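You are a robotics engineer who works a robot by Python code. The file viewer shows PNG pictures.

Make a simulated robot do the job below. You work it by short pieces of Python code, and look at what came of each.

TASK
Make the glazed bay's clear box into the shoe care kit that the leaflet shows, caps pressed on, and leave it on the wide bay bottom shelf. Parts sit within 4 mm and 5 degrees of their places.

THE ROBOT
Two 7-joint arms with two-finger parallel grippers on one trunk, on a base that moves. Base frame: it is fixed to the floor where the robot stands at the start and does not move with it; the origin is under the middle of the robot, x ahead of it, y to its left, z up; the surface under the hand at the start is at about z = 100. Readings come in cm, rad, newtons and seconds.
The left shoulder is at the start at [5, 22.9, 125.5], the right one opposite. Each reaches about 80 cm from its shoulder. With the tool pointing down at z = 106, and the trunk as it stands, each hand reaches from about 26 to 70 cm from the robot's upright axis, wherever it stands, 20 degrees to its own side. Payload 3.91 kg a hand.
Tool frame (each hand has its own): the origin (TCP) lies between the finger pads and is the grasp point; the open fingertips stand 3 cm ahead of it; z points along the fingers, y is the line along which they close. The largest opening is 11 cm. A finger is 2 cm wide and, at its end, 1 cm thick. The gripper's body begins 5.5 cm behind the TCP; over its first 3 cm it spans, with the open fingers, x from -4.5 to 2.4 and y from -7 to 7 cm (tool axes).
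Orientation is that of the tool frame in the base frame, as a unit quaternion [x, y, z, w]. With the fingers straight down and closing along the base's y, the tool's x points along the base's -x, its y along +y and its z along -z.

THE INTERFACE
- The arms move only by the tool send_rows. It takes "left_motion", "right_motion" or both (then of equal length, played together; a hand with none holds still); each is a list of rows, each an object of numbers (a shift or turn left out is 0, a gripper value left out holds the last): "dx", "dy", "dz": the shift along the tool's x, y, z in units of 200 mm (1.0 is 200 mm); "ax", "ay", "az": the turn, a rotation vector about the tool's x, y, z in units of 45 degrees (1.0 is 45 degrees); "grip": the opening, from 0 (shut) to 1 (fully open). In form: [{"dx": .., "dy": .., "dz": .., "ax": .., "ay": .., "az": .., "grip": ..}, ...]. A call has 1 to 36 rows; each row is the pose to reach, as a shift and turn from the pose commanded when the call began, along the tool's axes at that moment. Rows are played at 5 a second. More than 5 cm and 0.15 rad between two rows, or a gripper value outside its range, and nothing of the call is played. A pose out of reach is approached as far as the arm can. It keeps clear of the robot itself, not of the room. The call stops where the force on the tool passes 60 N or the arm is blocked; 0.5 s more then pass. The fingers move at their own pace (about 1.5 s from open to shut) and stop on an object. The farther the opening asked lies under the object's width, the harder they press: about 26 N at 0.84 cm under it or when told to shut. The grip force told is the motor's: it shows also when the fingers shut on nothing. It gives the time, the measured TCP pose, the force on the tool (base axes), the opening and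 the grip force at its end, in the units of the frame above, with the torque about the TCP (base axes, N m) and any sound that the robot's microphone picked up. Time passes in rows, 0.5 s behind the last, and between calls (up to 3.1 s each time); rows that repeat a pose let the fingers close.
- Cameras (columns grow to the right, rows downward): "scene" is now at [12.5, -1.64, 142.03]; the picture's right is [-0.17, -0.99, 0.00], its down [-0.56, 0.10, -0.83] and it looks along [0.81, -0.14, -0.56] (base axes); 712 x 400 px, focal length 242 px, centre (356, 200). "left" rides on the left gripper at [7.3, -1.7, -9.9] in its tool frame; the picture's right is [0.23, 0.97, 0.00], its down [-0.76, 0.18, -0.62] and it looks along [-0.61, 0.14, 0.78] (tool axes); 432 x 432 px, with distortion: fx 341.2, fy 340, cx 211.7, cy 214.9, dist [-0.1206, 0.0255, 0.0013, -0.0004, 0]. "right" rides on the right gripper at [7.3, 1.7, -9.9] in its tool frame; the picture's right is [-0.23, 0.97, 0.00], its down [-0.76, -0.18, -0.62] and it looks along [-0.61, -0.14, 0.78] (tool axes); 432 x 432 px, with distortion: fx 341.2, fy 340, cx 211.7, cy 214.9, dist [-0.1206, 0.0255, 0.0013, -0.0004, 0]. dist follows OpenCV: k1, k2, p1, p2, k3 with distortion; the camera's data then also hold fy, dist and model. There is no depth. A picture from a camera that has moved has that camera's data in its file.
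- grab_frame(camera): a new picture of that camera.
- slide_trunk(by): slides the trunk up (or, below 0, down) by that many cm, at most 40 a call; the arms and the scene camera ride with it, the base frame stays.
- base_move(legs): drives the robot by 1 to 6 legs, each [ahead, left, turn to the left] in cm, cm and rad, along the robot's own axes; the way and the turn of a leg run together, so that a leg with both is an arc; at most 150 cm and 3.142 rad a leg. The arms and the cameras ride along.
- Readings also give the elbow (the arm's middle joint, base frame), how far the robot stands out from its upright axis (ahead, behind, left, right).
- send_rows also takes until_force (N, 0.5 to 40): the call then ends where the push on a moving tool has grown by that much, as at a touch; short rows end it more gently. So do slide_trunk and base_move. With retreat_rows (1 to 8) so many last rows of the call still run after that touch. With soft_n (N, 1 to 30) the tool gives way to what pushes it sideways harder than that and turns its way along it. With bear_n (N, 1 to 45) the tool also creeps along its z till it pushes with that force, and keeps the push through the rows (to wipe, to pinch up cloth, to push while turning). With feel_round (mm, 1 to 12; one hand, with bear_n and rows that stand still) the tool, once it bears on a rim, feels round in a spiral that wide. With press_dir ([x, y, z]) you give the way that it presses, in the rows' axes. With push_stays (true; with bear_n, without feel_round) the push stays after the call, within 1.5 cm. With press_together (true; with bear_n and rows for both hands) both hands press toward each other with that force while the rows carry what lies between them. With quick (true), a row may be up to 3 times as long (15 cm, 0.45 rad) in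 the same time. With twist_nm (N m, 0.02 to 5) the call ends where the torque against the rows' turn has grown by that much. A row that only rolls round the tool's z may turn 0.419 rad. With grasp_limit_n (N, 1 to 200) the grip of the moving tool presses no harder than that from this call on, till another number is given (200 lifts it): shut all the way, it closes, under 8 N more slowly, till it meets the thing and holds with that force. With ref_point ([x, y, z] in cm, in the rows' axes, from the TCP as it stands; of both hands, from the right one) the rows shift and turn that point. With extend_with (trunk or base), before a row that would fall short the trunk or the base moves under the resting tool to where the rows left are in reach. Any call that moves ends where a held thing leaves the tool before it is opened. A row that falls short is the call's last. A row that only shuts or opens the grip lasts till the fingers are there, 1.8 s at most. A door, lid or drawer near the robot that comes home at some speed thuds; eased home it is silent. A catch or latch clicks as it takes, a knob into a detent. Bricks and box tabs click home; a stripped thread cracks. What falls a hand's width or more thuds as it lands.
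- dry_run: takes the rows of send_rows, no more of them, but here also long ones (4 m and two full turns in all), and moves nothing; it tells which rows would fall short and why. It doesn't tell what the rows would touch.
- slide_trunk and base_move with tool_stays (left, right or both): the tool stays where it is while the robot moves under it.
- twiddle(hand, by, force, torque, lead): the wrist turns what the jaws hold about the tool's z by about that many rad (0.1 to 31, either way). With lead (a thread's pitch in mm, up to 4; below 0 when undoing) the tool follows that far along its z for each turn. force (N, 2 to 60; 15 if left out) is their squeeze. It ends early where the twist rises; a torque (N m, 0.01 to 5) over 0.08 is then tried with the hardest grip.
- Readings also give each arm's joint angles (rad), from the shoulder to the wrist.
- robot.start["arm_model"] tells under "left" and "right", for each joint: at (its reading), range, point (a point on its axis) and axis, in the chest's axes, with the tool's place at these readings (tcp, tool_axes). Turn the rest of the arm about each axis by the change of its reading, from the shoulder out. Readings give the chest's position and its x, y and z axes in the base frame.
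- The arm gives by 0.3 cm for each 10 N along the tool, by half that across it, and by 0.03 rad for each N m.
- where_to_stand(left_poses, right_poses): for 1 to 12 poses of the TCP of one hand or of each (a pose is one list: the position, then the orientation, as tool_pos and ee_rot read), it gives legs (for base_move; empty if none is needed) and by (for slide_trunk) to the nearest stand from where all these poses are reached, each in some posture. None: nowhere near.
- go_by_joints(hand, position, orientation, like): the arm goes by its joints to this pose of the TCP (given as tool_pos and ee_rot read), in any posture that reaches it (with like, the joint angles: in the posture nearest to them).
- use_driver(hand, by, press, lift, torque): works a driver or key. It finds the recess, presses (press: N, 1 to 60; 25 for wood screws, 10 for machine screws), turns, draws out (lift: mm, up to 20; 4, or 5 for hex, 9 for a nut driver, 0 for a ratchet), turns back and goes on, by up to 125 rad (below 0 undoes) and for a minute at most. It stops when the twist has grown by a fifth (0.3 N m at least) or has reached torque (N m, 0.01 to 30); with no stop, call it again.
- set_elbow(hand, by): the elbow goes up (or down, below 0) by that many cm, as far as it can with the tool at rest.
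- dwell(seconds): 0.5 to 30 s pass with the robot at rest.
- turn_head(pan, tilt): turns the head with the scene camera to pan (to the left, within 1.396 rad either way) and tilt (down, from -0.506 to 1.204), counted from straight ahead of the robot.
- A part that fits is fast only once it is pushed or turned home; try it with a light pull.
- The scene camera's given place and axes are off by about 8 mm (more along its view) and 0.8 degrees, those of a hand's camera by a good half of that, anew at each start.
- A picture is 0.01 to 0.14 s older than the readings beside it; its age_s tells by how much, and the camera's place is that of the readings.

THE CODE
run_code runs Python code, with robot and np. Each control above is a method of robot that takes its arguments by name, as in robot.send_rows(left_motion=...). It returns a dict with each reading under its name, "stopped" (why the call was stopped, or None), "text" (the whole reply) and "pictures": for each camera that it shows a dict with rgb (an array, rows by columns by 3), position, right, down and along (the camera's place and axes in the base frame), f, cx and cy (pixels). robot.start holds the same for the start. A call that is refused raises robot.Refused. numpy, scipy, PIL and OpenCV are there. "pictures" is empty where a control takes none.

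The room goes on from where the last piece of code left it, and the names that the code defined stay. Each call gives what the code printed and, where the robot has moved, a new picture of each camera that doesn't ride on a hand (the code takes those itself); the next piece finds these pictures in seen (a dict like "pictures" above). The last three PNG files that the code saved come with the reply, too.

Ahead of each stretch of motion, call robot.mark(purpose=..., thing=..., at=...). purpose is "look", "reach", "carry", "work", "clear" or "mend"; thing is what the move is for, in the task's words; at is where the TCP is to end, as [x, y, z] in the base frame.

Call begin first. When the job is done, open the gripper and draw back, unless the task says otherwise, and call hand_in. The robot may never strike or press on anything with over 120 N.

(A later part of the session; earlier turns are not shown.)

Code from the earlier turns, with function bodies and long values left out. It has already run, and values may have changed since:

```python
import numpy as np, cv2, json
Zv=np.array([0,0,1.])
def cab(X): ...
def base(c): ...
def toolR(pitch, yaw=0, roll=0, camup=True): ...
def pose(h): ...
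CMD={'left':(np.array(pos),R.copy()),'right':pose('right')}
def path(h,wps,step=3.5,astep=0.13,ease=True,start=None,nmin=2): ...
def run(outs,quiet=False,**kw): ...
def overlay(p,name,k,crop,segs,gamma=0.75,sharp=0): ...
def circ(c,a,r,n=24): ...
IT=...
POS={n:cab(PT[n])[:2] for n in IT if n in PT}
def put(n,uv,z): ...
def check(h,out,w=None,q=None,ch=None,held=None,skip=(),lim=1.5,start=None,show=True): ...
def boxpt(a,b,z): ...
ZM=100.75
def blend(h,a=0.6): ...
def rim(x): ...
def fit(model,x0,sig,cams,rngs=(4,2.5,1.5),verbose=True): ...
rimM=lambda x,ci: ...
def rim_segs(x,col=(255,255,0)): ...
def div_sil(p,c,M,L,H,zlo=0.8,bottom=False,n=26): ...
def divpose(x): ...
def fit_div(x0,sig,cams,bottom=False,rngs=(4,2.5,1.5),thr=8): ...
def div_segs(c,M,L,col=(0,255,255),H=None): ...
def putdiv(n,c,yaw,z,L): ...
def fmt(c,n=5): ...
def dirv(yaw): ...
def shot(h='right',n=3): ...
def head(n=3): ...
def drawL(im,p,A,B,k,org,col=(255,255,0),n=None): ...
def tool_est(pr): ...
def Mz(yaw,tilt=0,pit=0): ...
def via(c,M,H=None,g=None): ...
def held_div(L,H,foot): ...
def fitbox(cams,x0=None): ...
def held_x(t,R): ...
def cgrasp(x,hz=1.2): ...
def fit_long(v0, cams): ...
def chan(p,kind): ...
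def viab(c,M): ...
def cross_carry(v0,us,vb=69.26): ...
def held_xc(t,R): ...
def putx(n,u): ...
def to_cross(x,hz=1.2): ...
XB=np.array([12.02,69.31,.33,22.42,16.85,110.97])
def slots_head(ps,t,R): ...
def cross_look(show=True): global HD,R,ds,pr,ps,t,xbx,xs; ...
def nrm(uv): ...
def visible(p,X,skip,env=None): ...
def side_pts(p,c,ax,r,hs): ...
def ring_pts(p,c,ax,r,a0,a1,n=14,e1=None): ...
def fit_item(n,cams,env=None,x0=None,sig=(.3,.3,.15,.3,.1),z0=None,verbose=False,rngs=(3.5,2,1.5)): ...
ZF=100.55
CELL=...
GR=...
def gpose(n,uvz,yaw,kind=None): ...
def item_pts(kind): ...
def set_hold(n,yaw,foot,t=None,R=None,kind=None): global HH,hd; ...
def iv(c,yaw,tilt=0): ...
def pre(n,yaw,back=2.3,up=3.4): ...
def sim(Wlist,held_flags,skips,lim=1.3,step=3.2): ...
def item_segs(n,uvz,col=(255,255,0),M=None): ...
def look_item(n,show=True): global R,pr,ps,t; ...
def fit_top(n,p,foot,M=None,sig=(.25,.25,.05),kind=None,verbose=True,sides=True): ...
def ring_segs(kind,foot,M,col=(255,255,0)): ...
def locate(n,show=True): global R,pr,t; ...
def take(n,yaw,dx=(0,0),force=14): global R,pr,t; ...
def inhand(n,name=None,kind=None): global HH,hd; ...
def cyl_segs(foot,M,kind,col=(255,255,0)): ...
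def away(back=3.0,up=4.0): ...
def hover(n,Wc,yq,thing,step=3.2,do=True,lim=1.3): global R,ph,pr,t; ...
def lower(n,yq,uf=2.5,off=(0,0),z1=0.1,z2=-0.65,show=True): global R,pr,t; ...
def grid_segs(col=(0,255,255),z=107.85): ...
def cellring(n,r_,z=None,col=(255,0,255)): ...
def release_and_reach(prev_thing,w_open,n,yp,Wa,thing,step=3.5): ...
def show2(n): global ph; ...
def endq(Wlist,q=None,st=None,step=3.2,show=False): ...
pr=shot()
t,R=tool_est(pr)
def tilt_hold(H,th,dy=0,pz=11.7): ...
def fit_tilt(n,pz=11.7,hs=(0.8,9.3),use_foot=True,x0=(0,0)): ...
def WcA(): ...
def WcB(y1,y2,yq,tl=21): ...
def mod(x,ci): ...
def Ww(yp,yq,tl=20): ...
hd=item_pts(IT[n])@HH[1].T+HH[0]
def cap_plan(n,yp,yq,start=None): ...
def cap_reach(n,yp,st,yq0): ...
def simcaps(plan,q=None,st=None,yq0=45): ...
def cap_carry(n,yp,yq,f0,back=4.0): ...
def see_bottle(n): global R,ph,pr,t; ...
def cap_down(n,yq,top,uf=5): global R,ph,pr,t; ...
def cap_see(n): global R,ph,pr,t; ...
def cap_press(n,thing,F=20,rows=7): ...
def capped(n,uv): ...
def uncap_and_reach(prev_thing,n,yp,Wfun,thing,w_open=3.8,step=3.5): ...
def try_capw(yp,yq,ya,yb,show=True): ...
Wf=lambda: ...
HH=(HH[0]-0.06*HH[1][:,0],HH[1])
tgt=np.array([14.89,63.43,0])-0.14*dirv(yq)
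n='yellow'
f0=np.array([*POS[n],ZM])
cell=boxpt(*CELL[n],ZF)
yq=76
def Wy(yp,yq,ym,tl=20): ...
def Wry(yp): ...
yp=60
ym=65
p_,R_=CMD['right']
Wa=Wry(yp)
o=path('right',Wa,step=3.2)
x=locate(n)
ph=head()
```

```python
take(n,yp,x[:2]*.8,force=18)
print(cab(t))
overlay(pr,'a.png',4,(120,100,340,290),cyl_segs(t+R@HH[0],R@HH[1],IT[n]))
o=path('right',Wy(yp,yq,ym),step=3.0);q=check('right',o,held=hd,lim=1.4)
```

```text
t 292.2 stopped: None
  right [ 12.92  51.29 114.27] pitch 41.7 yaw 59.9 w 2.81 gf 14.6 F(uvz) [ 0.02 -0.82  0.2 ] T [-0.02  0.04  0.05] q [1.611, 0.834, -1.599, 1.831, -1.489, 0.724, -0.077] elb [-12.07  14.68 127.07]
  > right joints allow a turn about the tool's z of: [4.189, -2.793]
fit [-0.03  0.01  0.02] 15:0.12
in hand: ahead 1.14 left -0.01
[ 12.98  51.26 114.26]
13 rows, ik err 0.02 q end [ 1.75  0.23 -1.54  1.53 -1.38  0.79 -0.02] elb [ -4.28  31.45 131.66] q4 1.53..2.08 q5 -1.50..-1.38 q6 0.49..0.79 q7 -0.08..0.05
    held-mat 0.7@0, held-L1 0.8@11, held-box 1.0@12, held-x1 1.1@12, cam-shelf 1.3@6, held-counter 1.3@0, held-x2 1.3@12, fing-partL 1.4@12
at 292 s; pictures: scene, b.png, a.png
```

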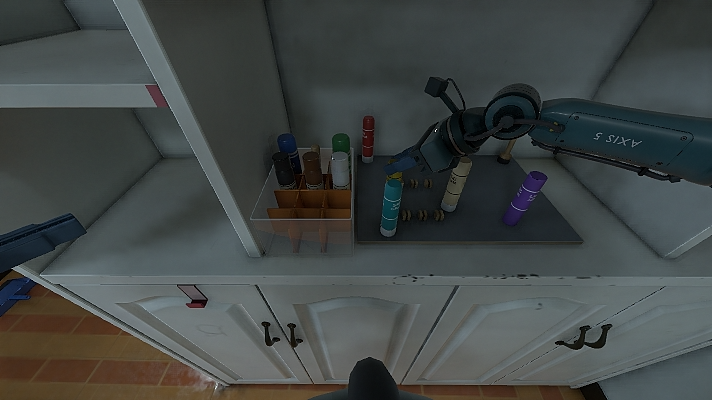

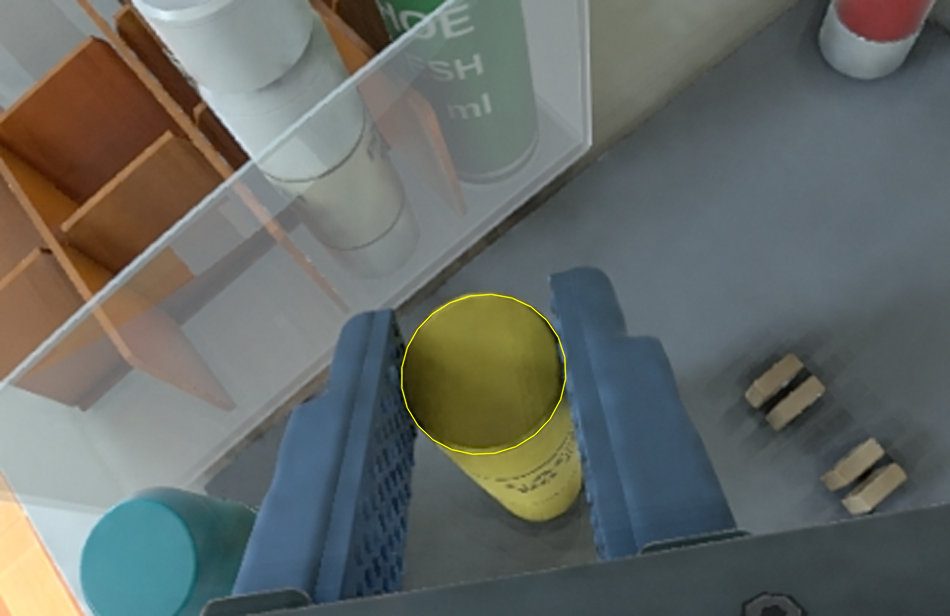

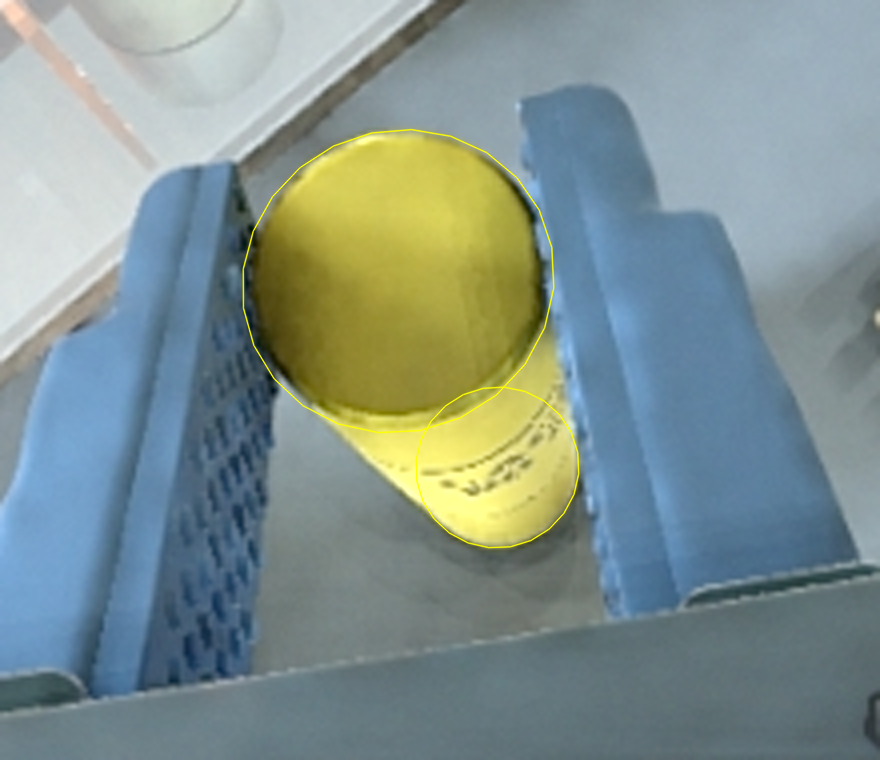

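```python
hover(n,Wy(yp,yq,ym),yq,'yellow laces',step=3.0)
xs=fit_tilt(n,use_foot=False,x0=(.3,0))
```

```text
13 rows, ik err 0.02 q end [ 1.75  0.23 -1.54  1.53 -1.38  0.79 -0.02] elb [ -4.28  31.45 131.66] q4 1.53..2.08 q5 -1.50..-1.38 q6 0.49..0.79 q7 -0.08..0.05
    held-mat 0.7@0, held-L1 0.8@11, held-box 1.0@12, held-x1 1.1@12, cam-shelf 1.3@6, held-counter 1.3@0, held-x2 1.3@12
t 295.2 stopped: None
  right [  8.69  73.94 121.97] pitch 40.4 yaw 76.0 w 2.81 gf 15.6 F(uvz) [-0.63  0.76 -0.8 ] T [0.   0.02 0.03] q [1.759, 0.227, -1.548, 1.529, -1.374, 0.78, -0.024] elb [ -4.28  31.53 131.93]
  > right joints allow a turn about the tool's z of: [4.538, -2.967]
fit [-0.03  0.   -0.  ] 17:0.11
in hand: ahead 1.12 left -0.01
foot [  9.09  75.28 108.46] axis [-0.01 -0.02  1.  ] cell [  9.21  75.12 100.55]
fit [ 12.02  69.35   0.22  22.42  16.85 110.97] 8:0.07
box seen by hand [-0.    0.04 -0.11]
fit [ 0.17 -0.  ] 32:0.13
at 295 s; pictures: scene, a.png, b.png
```

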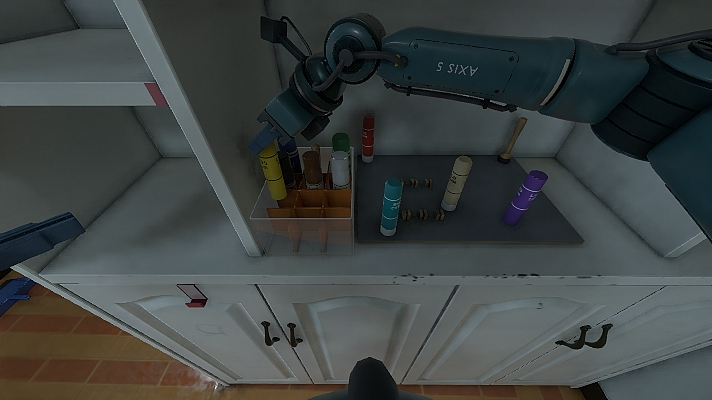

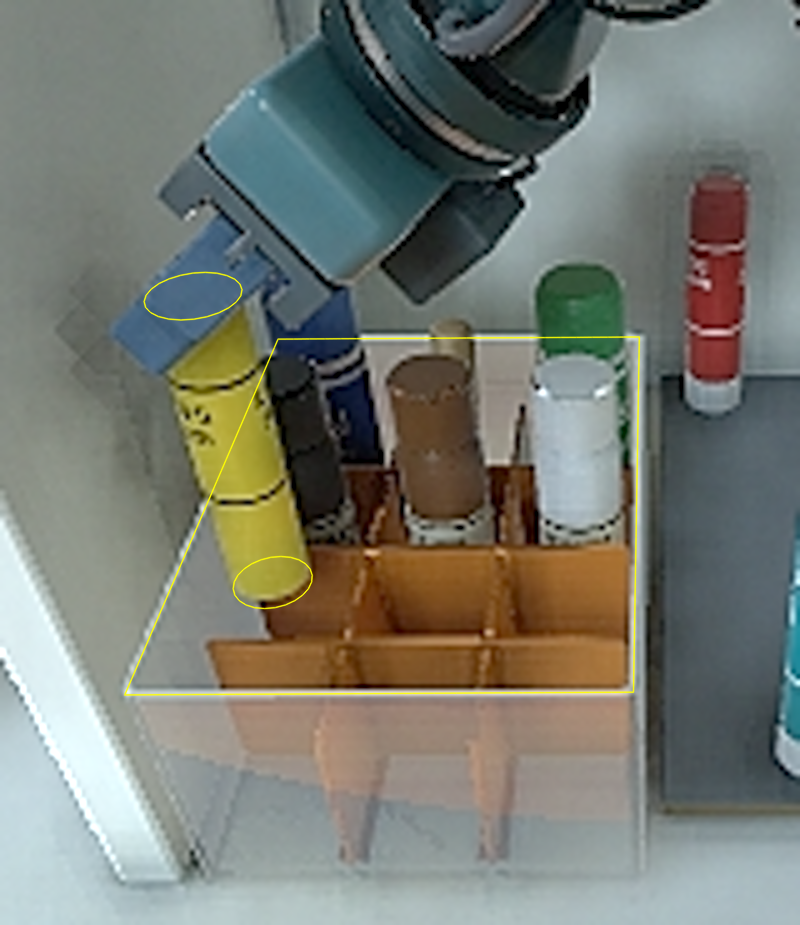

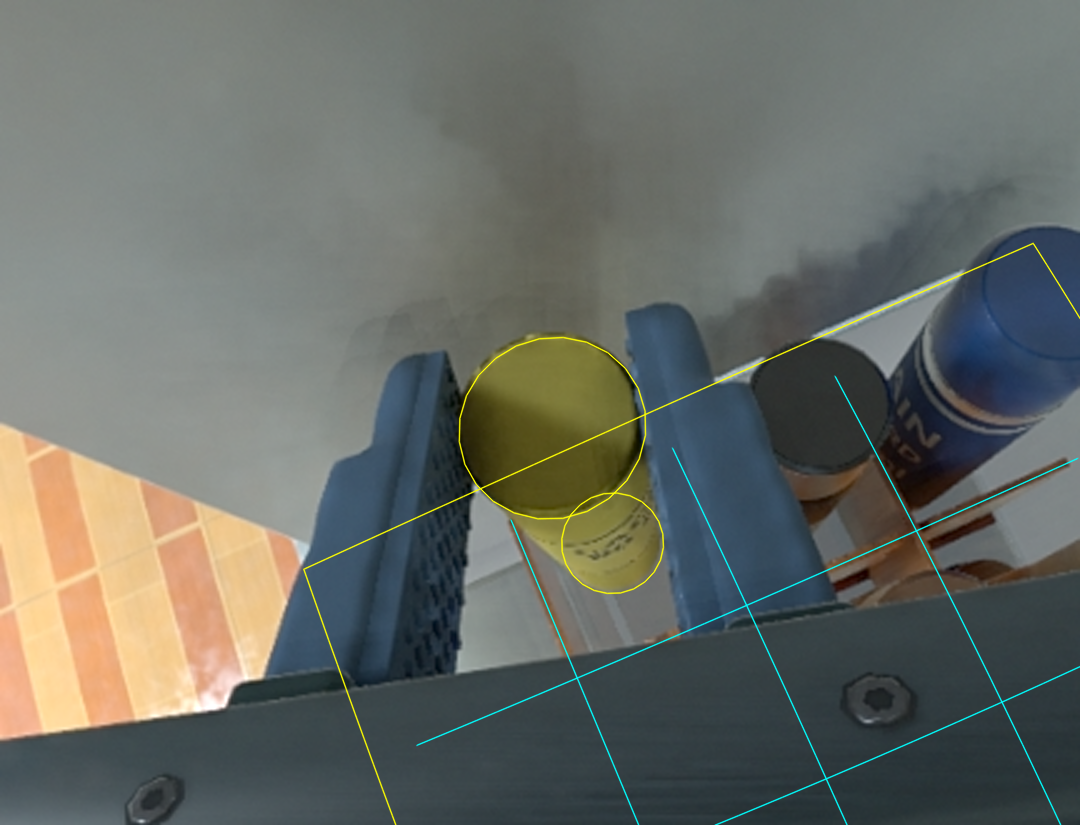

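```python
r=lower(n,yq,off=(0.06,.04))
```

```text
t 299.6 stopped: stopped in row 10 (right hand): the force on the tool changed by as much as was asked; the commanded pose now lies on the row's line, as far along as the tool got
  right [  9.16  73.85 113.67] pitch 41.6 yaw 76.1 w 2.81 gf 15.6 F(uvz) [-0.63  0.03 -0.6 ] T [-0.02 -0.01 -0.01] q [1.639, 0.225, -1.642, 1.546, -1.491, 0.672, -0.017] elb [ -3.84  31.5  127.92]
  > right joints allow a turn about the tool's z of: [4.712, -2.967]
  > stopped in row 10 (right hand): the force on the tool changed by as much as was asked; the commanded pose now lies on the row's line, as far along as the tool got
fit [0.03 0.   0.02] 15:0.13
in hand: ahead 1.15 left -0.00
foot [  9.38  75.04 100.2 ] axis [ 0. -0.  1.] cell [  9.27  75.16 100.55]
fit [ 12.11  69.32   0.1   22.42  16.85 110.97] 25:0.06
box seen by hand [ 0.09  0.01 -0.23]
at 300 s; pictures: scene, a.png, b.png
```

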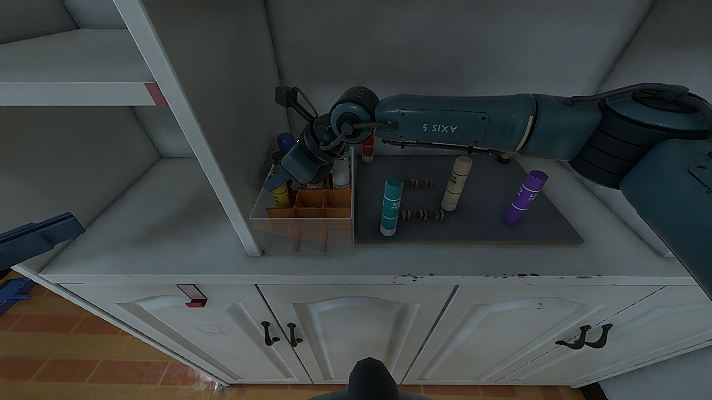

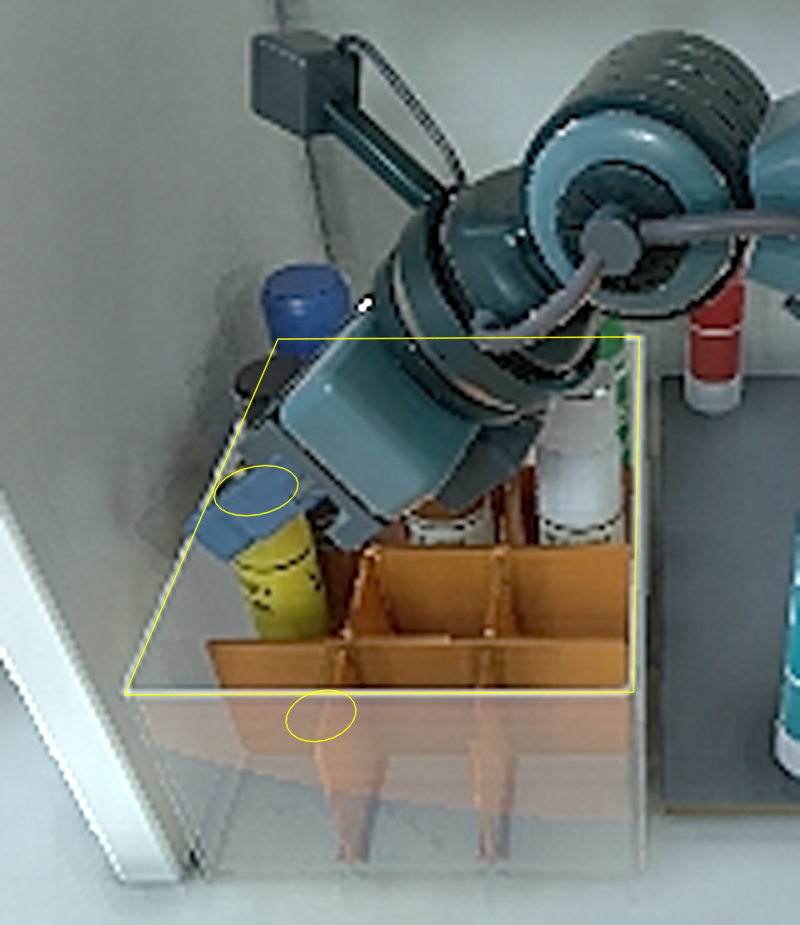

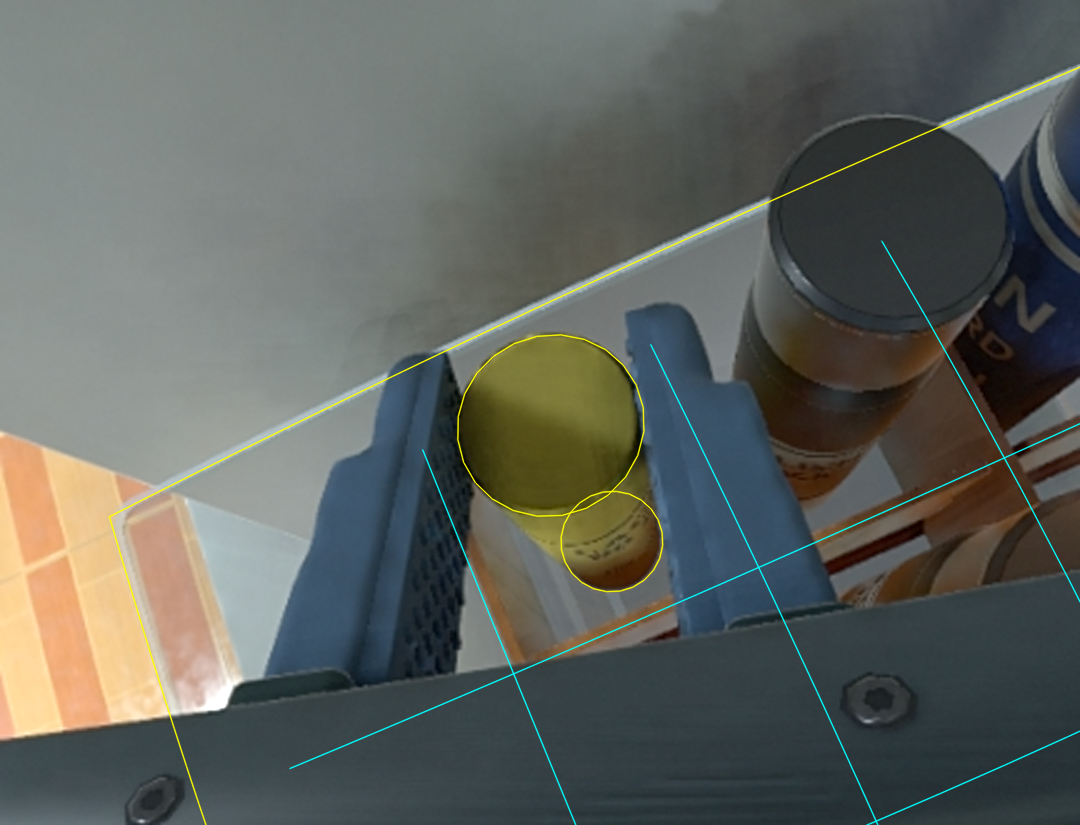

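```python
put('yellow',[9.3,75.04],100.3);CMD['right']=(t,R)
n='br2';f0=np.array([*POS[n],ZM]);cell=boxpt(*CELL[n],ZF);yp=5
Wa=[away(2.3,3.8),([9.5,60,119.8],toolR(41,72),3.5),([15,44,120],toolR(41,58),3.2),([23,26,119],toolR(42,25)),([27.5,18.5,118],toolR(42,7)),pre(n,yp)[:2]]
def Wb(yq,ym,tl=18): return [iv(f0+[-.6,.1,2.5],yp),iv([27,25,106],yp+6,3),iv([21,40,109],(yp+ym)/2,10),iv([15.5,50,112],ym-4,tl),iv([11,57,112.6],ym,tl),iv([9.3,61.5,112.6],(ym+yq)/2,tl),iv([9.1,65.5,111.8],yq,tl-4),iv([9.2,68.3,109.7],yq,6),iv(cell+[0,0,7.8],yq,1)]
set_hold(n,yp,f0)
for yq,ym in ((30,30),(45,45),(60,55),(72,60)):
    print('---',yq,ym)
    sim([Wa,[gpose(n,f0,yp)],Wb(yq,ym),[iv(cell-[0,0,.3],yq)]],[0,0,1.77,2.6],[['yellow'],[n],[n,'mat'],[n,'counter','L1','L2','x2','x1',('held','box')]])
```

```text
--- 30 30
21 rows, ik err 0.02 q end [ 1.7   0.94 -1.66  1.14 -1.62  0.78  0.15] elb [-14.74  12.62 128.24] q4 1.14..1.81 q5 -1.63..-1.26 q6 0.69..0.87 q7 -0.29..0.16
    fing-black 1.0@0
3 rows, ik err 0.02 q end [ 1.62  0.86 -1.65  1.   -1.58  0.71  0.08] elb [-12.63  14.43 126.81] q4 1.00..1.12 q5 -1.62..-1.58 q6 0.71..0.77 q7 0.08..0.14
    
21 rows, ik err 0.02 q end [ 1.81  0.23 -1.56  1.85 -2.13  1.22  1.25] elb [ -4.69  31.38 133.19] q4 1.01..2.31 q5 -2.45..-1.58 q6 0.73..1.24 q7 0.09..1.41
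    held-x1 1.0@20, held-L1 1.1@20, held-box 1.2@16, held-L2 1.2@20, held-x2 1.3@20
4 rows, ik err 0.01 q end [ 1.68  0.22 -1.68  1.87 -2.31  1.16  1.34] elb [ -3.9   31.77 128.95] q4 1.86..1.87 q5 -2.31..-2.15 q6 1.16..1.21 q7 1.26..1.34
    
--- 45 45
21 rows, ik err 0.02 q end [ 1.7   0.94 -1.66  1.14 -1.62  0.78  0.15] elb [-14.74  12.62 128.24] q4 1.14..1.81 q5 -1.63..-1.26 q6 0.69..0.87 q7 -0.29..0.16
    fing-black 1.0@0
3 rows, ik err 0.02 q end [ 1.62  0.86 -1.65  1.   -1.58  0.71  0.08] elb [-12.63  14.43 126.81] q4 1.00..1.12 q5 -1.62..-1.58 q6 0.71..0.77 q7 0.08..0.14
    
21 rows, ik err 0.02 q end [ 1.81  0.33 -1.58  1.85 -1.99  0.98  0.94] elb [ -5.35  28.35 133.11] q4 1.01..2.24 q5 -2.28..-1.58 q6 0.60..0.98 q7 0.09..1.08
    held-x1 1.0@20, held-box 1.1@16, held-L1 1.1@20, held-L2 1.1@20, held-x2 1.3@20, cam-shelf 1.3@16
4 rows, ik err 0.01 q end [ 1.67  0.32 -1.68  1.86 -2.2   0.91  1.03] elb [ -4.51  28.76 128.82] q4 1.85..1.87 q5 -2.20..-2.01 q6 0.91..0.97 q7 0.95..1.03
    fing-brown 1.1@3
--- 60 55
21 rows, ik err 0.02 q end [ 1.7   0.94 -1.66  1.14 -1.62  0.78  0.15] elb [-14.74  12.62 128.24] q4 1.14..1.81 q5 -1.63..-1.26 q6 0.69..0.87 q7 -0.29..0.16
    fing-black 1.0@0
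3 rows, ik err 0.02 q end [ 1.62  0.86 -1.65  1.   -1.58  0.71  0.08] elb [-12.63  14.43 126.81] q4 1.00..1.12 q5 -1.62..-1.58 q6 0.71..0.77 q7 0.08..0.14
    
21 rows, ik err 0.02 q end [ 1.83  0.39 -1.62  1.79 -1.7   0.77  0.5 ] elb [ -5.97  26.57 133.32] q4 1.01..2.13 q5 -1.89..-1.54 q6 0.52..0.77 q7 0.09..0.57
    held-x1 1.1@20, held-box 1.1@16, held-L1 1.1@20, held-L2 1.1@20, held-x2 1.3@20, cam-shelf 1.3@16
4 rows, ik err 0.01 q end [ 1.7   0.37 -1.72  1.8  -1.91  0.68  0.59] elb [ -5.09  27.03 129.49] q4 1.79..1.80 q5 -1.91..-1.72 q6 0.68..0.76 q7 0.51..0.59
    fing-brown 1.1@3
--- 72 60
21 rows, ik err 0.02 q end [ 1.7   0.94 -1.66  1.14 -1.62  0.78  0.15] elb [-14.74  12.62 128.24] q4 1.14..1.81 q5 -1.63..-1.26 q6 0.69..0.87 q7 -0.29..0.16
    fing-black 1.0@0
3 rows, ik err 0.02 q end [ 1.62  0.86 -1.65  1.   -1.58  0.71  0.08] elb [-12.63  14.43 126.81] q4 1.00..1.12 q5 -1.62..-1.58 q6 0.71..0.77 q7 0.08..0.14
    
21 rows, ik err 0.01 q end [ 1.81  0.4  -1.62  1.69 -1.38  0.73  0.04] elb [ -5.94  26.17 132.66] q4 1.01..2.06 q5 -1.76..-1.30 q6 0.50..0.77 q7 -0.18..0.36
    held-x1 1.0@20, held-box 1.1@16, held-L1 1.1@20, held-L2 1.1@20, held-x2 1.3@20, cam-shelf 1.3@16
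4 rows, ik err 0.01 q end [ 1.7   0.39 -1.73  1.71 -1.53  0.61  0.08] elb [ -5.22  26.59 129.35] q4 1.70..1.71 q5 -1.53..-1.40 q6 0.61..0.72 q7 0.05..0.08
    fing-brown 1.1@3
at 300 s; pictures: none, as the robot has not moved
```

```python
yq=45;ym=45
x=release_and_reach('yellow laces',3.55,n,yp,Wa,'brush')
```

```text
t 304.7 stopped: None
  right [ 28.86  17.8  117.36] pitch 41.9 yaw 4.3 w 3.19 gf 0.2 F(uvz) [-1.16 -0.32  0.2 ] T [-0.01 -0.01  0.02] q [1.702, 0.949, -1.649, 1.157, -1.649, 0.796, 0.175] elb [-14.93  12.37 128.26]
  > right joints allow a turn about the tool's z of: [2.793, -3.142]
fit [ 0.12 -0.    0.01] 20:0.15
at 305 s; pictures: scene, a.png, b.png
```

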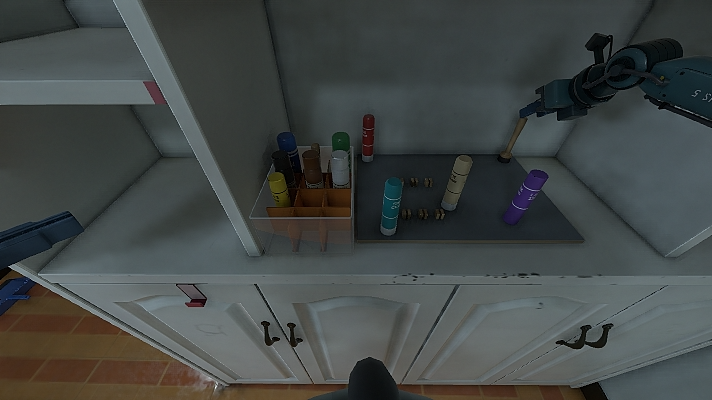

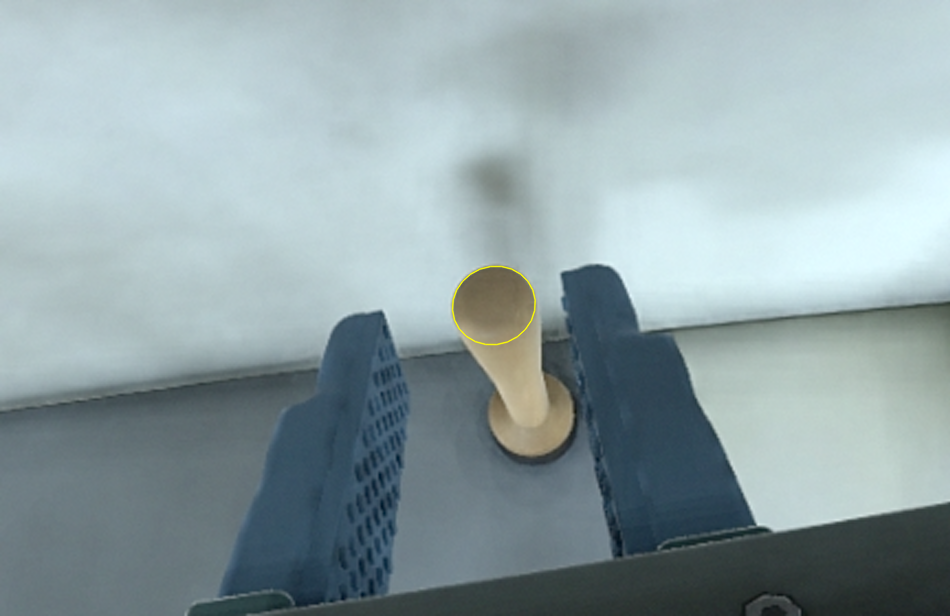

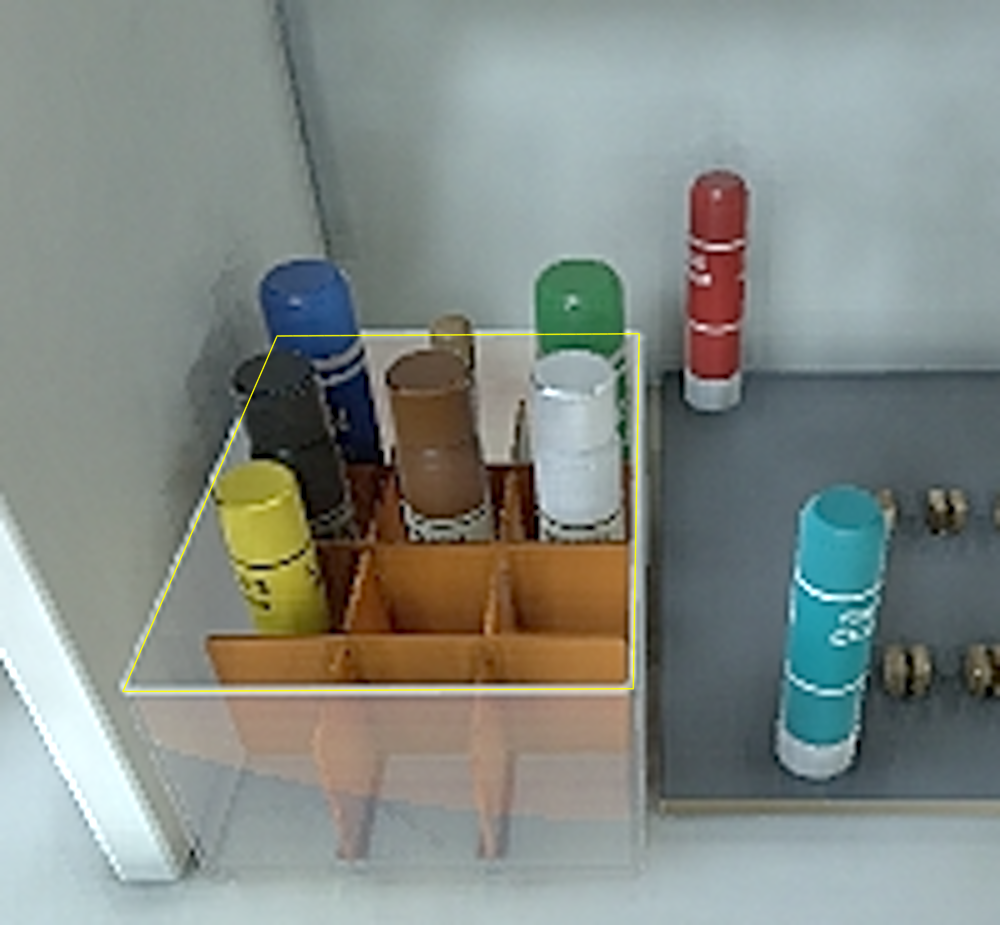

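```python
take(n,yp,x[:2]*.8,force=14)
print(cab(t))
overlay(pr,'a.png',4,(120,100,340,290),cyl_segs(t+R@HH[0],R@HH[1],IT[n])[:24]+ring_segs(IT[n],t+R@HH[0],R@HH[1]))
o=path('right',Wb(yq,ym,19),step=3.2);q=check('right',o,held=hd,lim=1.6)
```

```text
t 306.8 stopped: None
  right [ 31.45  17.59 113.64] pitch 41.9 yaw 5.3 w 1.8 gf 12.0 F(uvz) [-0.15 -0.56 -0.6 ] T [-0.    0.01  0.03] q [1.607, 0.859, -1.623, 0.991, -1.58, 0.724, 0.061] elb [-12.97  14.38 126.19]
  > right joints allow a turn about the tool's z of: [2.967, -2.967]
fit [ 0.11 -0.09  0.  ] 5:0.03
in hand: ahead 1.21 left 0.06
[ 31.54  17.68 113.61]
21 rows, ik err 0.02 q end [ 1.8   0.34 -1.56  1.86 -1.99  0.99  0.93] elb [ -5.25  28.16 132.54] q4 1.01..2.26 q5 -2.30..-1.59 q6 0.59..0.99 q7 0.08..1.08
    held-mat 0.8@0, held-x1 1.0@20, held-box 1.1@16, held-L1 1.1@20, held-L2 1.1@20, held-x2 1.3@20, held-counter 1.4@0, cam-shelf 1.5@16
at 307 s; pictures: scene, b.png, a.png
```

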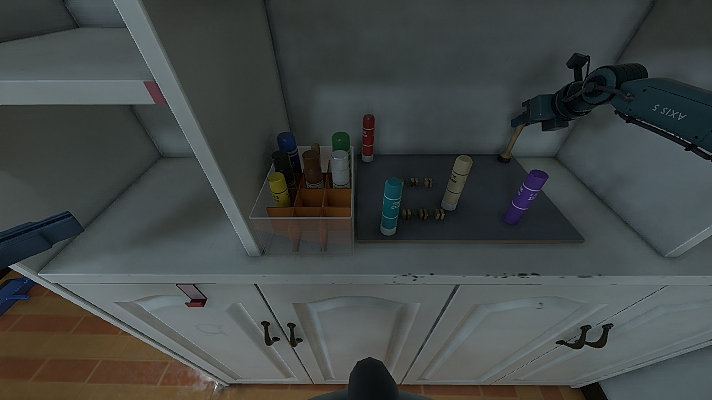

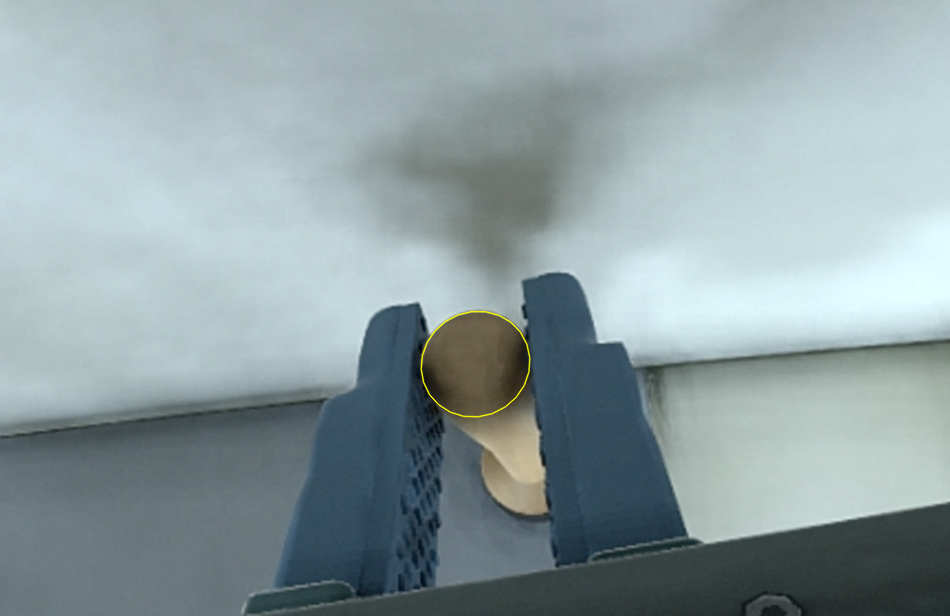

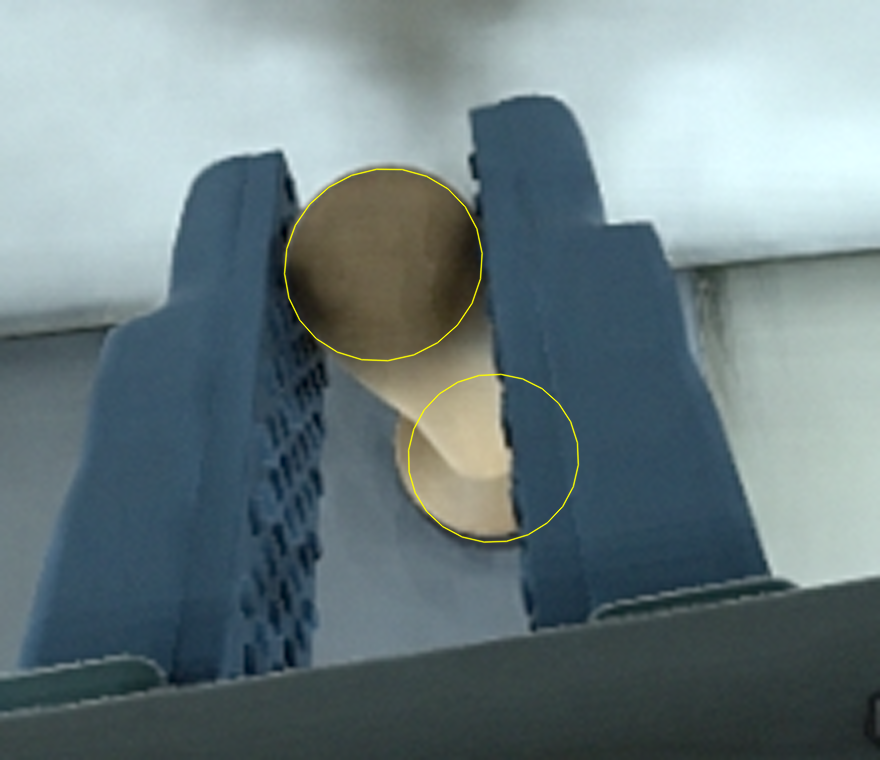

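```python
hover(n,Wb(yq,ym,19),yq,'brush',step=3.2)
tc,Rt=pr['tool'];f_=tc+Rt@HH[0];M=Rt@HH[1]
overlay(pr,'c.png',6,(170,130,300,260),[(a,b_,(255,255,0)) for z_,r_ in((0,1.55),(1.9,1.55),(12.3,.94)) for a,b_ in circ(f_+z_*M[:,2],M[:,2],r_)])
```

```text
21 rows, ik err 0.02 q end [ 1.8   0.34 -1.56  1.86 -1.99  0.99  0.93] elb [ -5.25  28.16 132.54] q4 1.01..2.26 q5 -2.30..-1.59 q6 0.59..0.99 q7 0.08..1.08
    held-mat 0.8@0, held-x1 1.0@20, held-box 1.1@16, held-L1 1.1@20, held-L2 1.1@20, held-x2 1.3@20
t 311.5 stopped: None
  right [  8.16  68.35 121.29] pitch 40.8 yaw 45.6 w 1.77 gf 12.3 F(uvz) [-0.13  0.48 -0.3 ] T [0.   0.   0.01] q [1.792, 0.337, -1.56, 1.857, -1.995, 0.99, 0.932] elb [ -5.19  28.19 132.64]
  > right joints allow a turn about the tool's z of: [2.967, -5.585]
fit [ 0.01 -0.04 -0.  ] 4:0.16
in hand: ahead 1.22 left 0.01
foot [  9.18  69.42 108.41] axis [-0.01 -0.02  1.  ] cell [  9.24  69.3  100.55]
fit [ 11.93  69.39   0.04  22.42  16.81 110.96] 48:0.06
box seen by hand [-0.09  0.08 -0.29]
at 311 s; pictures: scene, a.png, b.png, c.png
```

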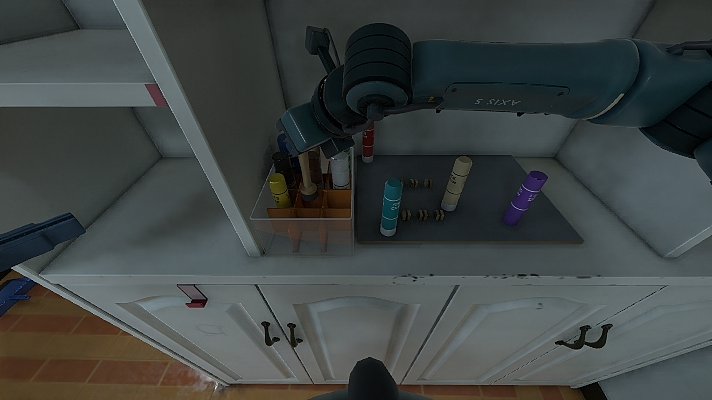

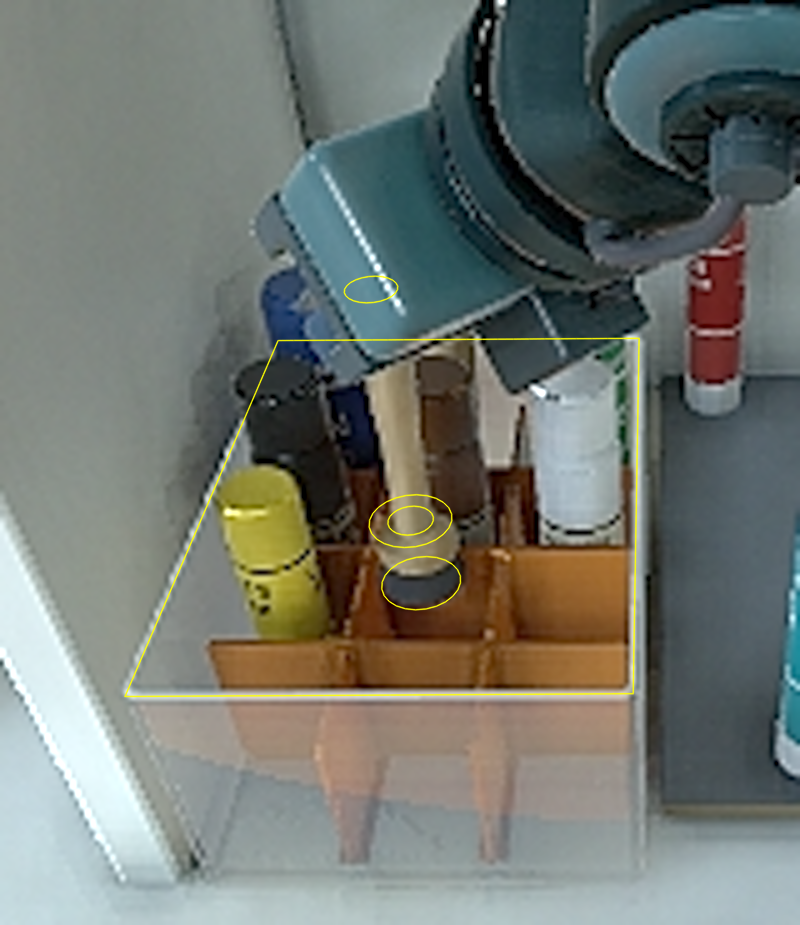

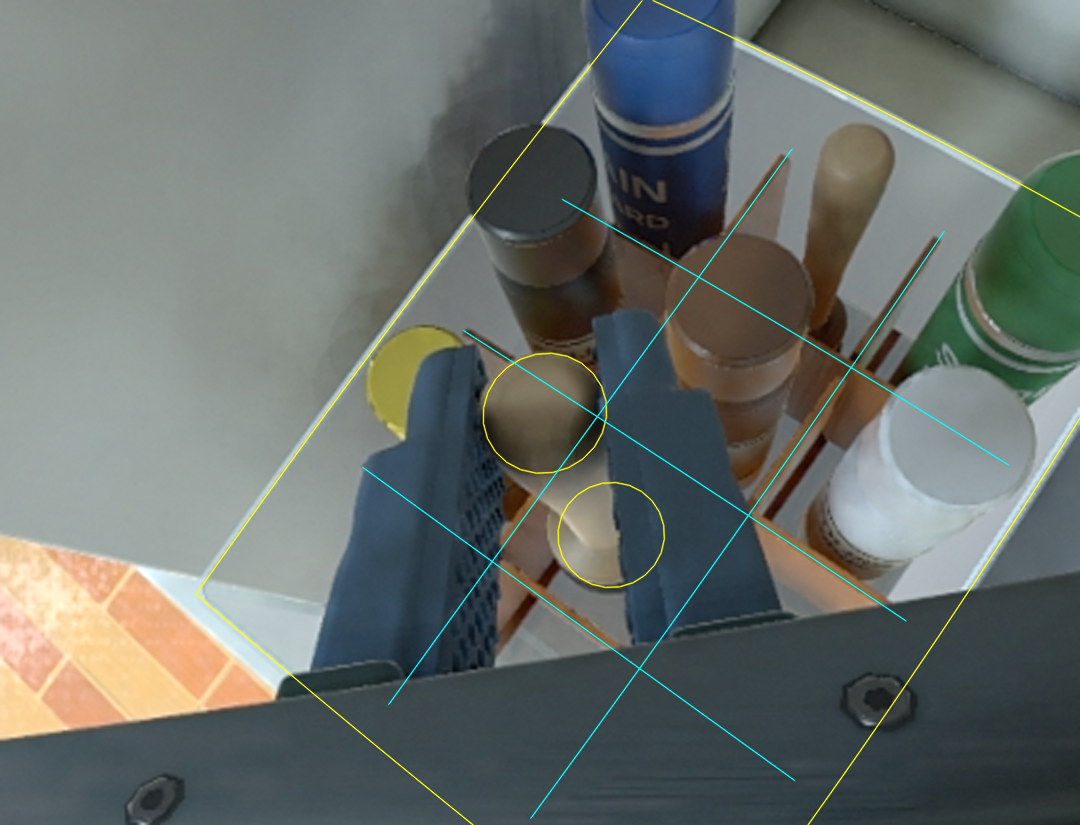

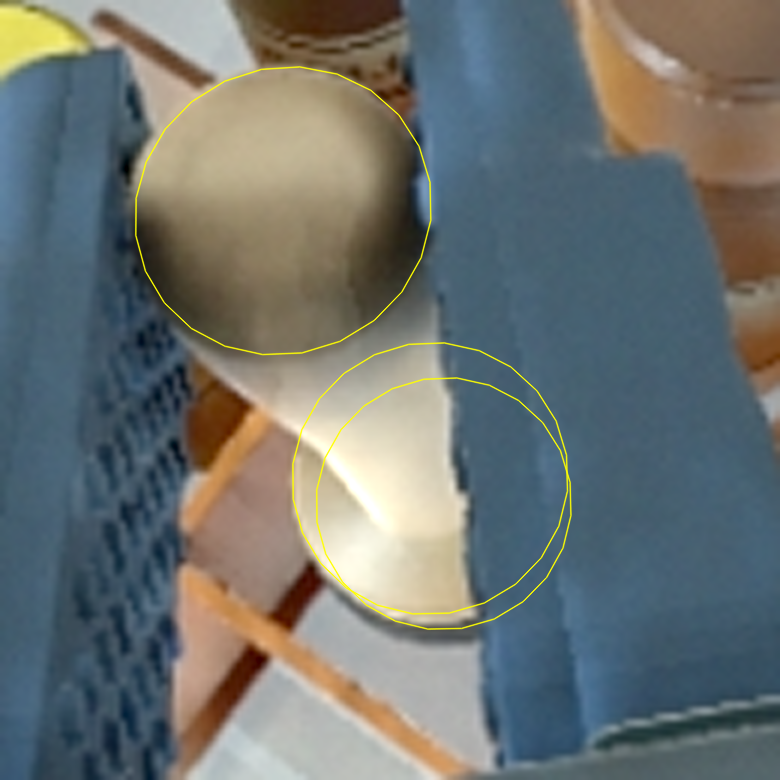

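```python
HH=tilt_hold(HH,0.55);hd=item_pts(IT[n])@HH[1].T+HH[0]
r=lower(n,yq,off=(0.0,.06))
```

```text
t 316.1 stopped: stopped in row 10 (right hand): the force on the tool changed by as much as was asked; the commanded pose now lies on the row's line, as far along as the tool got
  right [  8.4   68.3  113.02] pitch 41.2 yaw 45.2 w 1.77 gf 11.9 F(uvz) [-0.35  0.52  0.  ] T [ 0.03 -0.    0.01] q [1.644, 0.332, -1.66, 1.876, -2.224, 0.925, 1.021] elb [ -4.5   28.21 128.03]
  > right joints allow a turn about the tool's z of: [2.967, -5.411]
  > stopped in row 10 (right hand): the force on the tool changed by as much as was asked; the commanded pose now lies on the row's line, as far along as the tool got
fit [0.01 0.04 0.  ] 5:0.04
in hand: ahead 1.23 left 0.05
foot [  9.31  69.19 100.21] axis [-0.  0.  1.] cell [  9.24  69.36 100.55]
fit [ 12.04  69.23  -0.08  22.42  16.85 110.97] 19:0.03
box seen by hand [ 0.02 -0.08 -0.41]
at 316 s; pictures: scene, a.png, b.png
```

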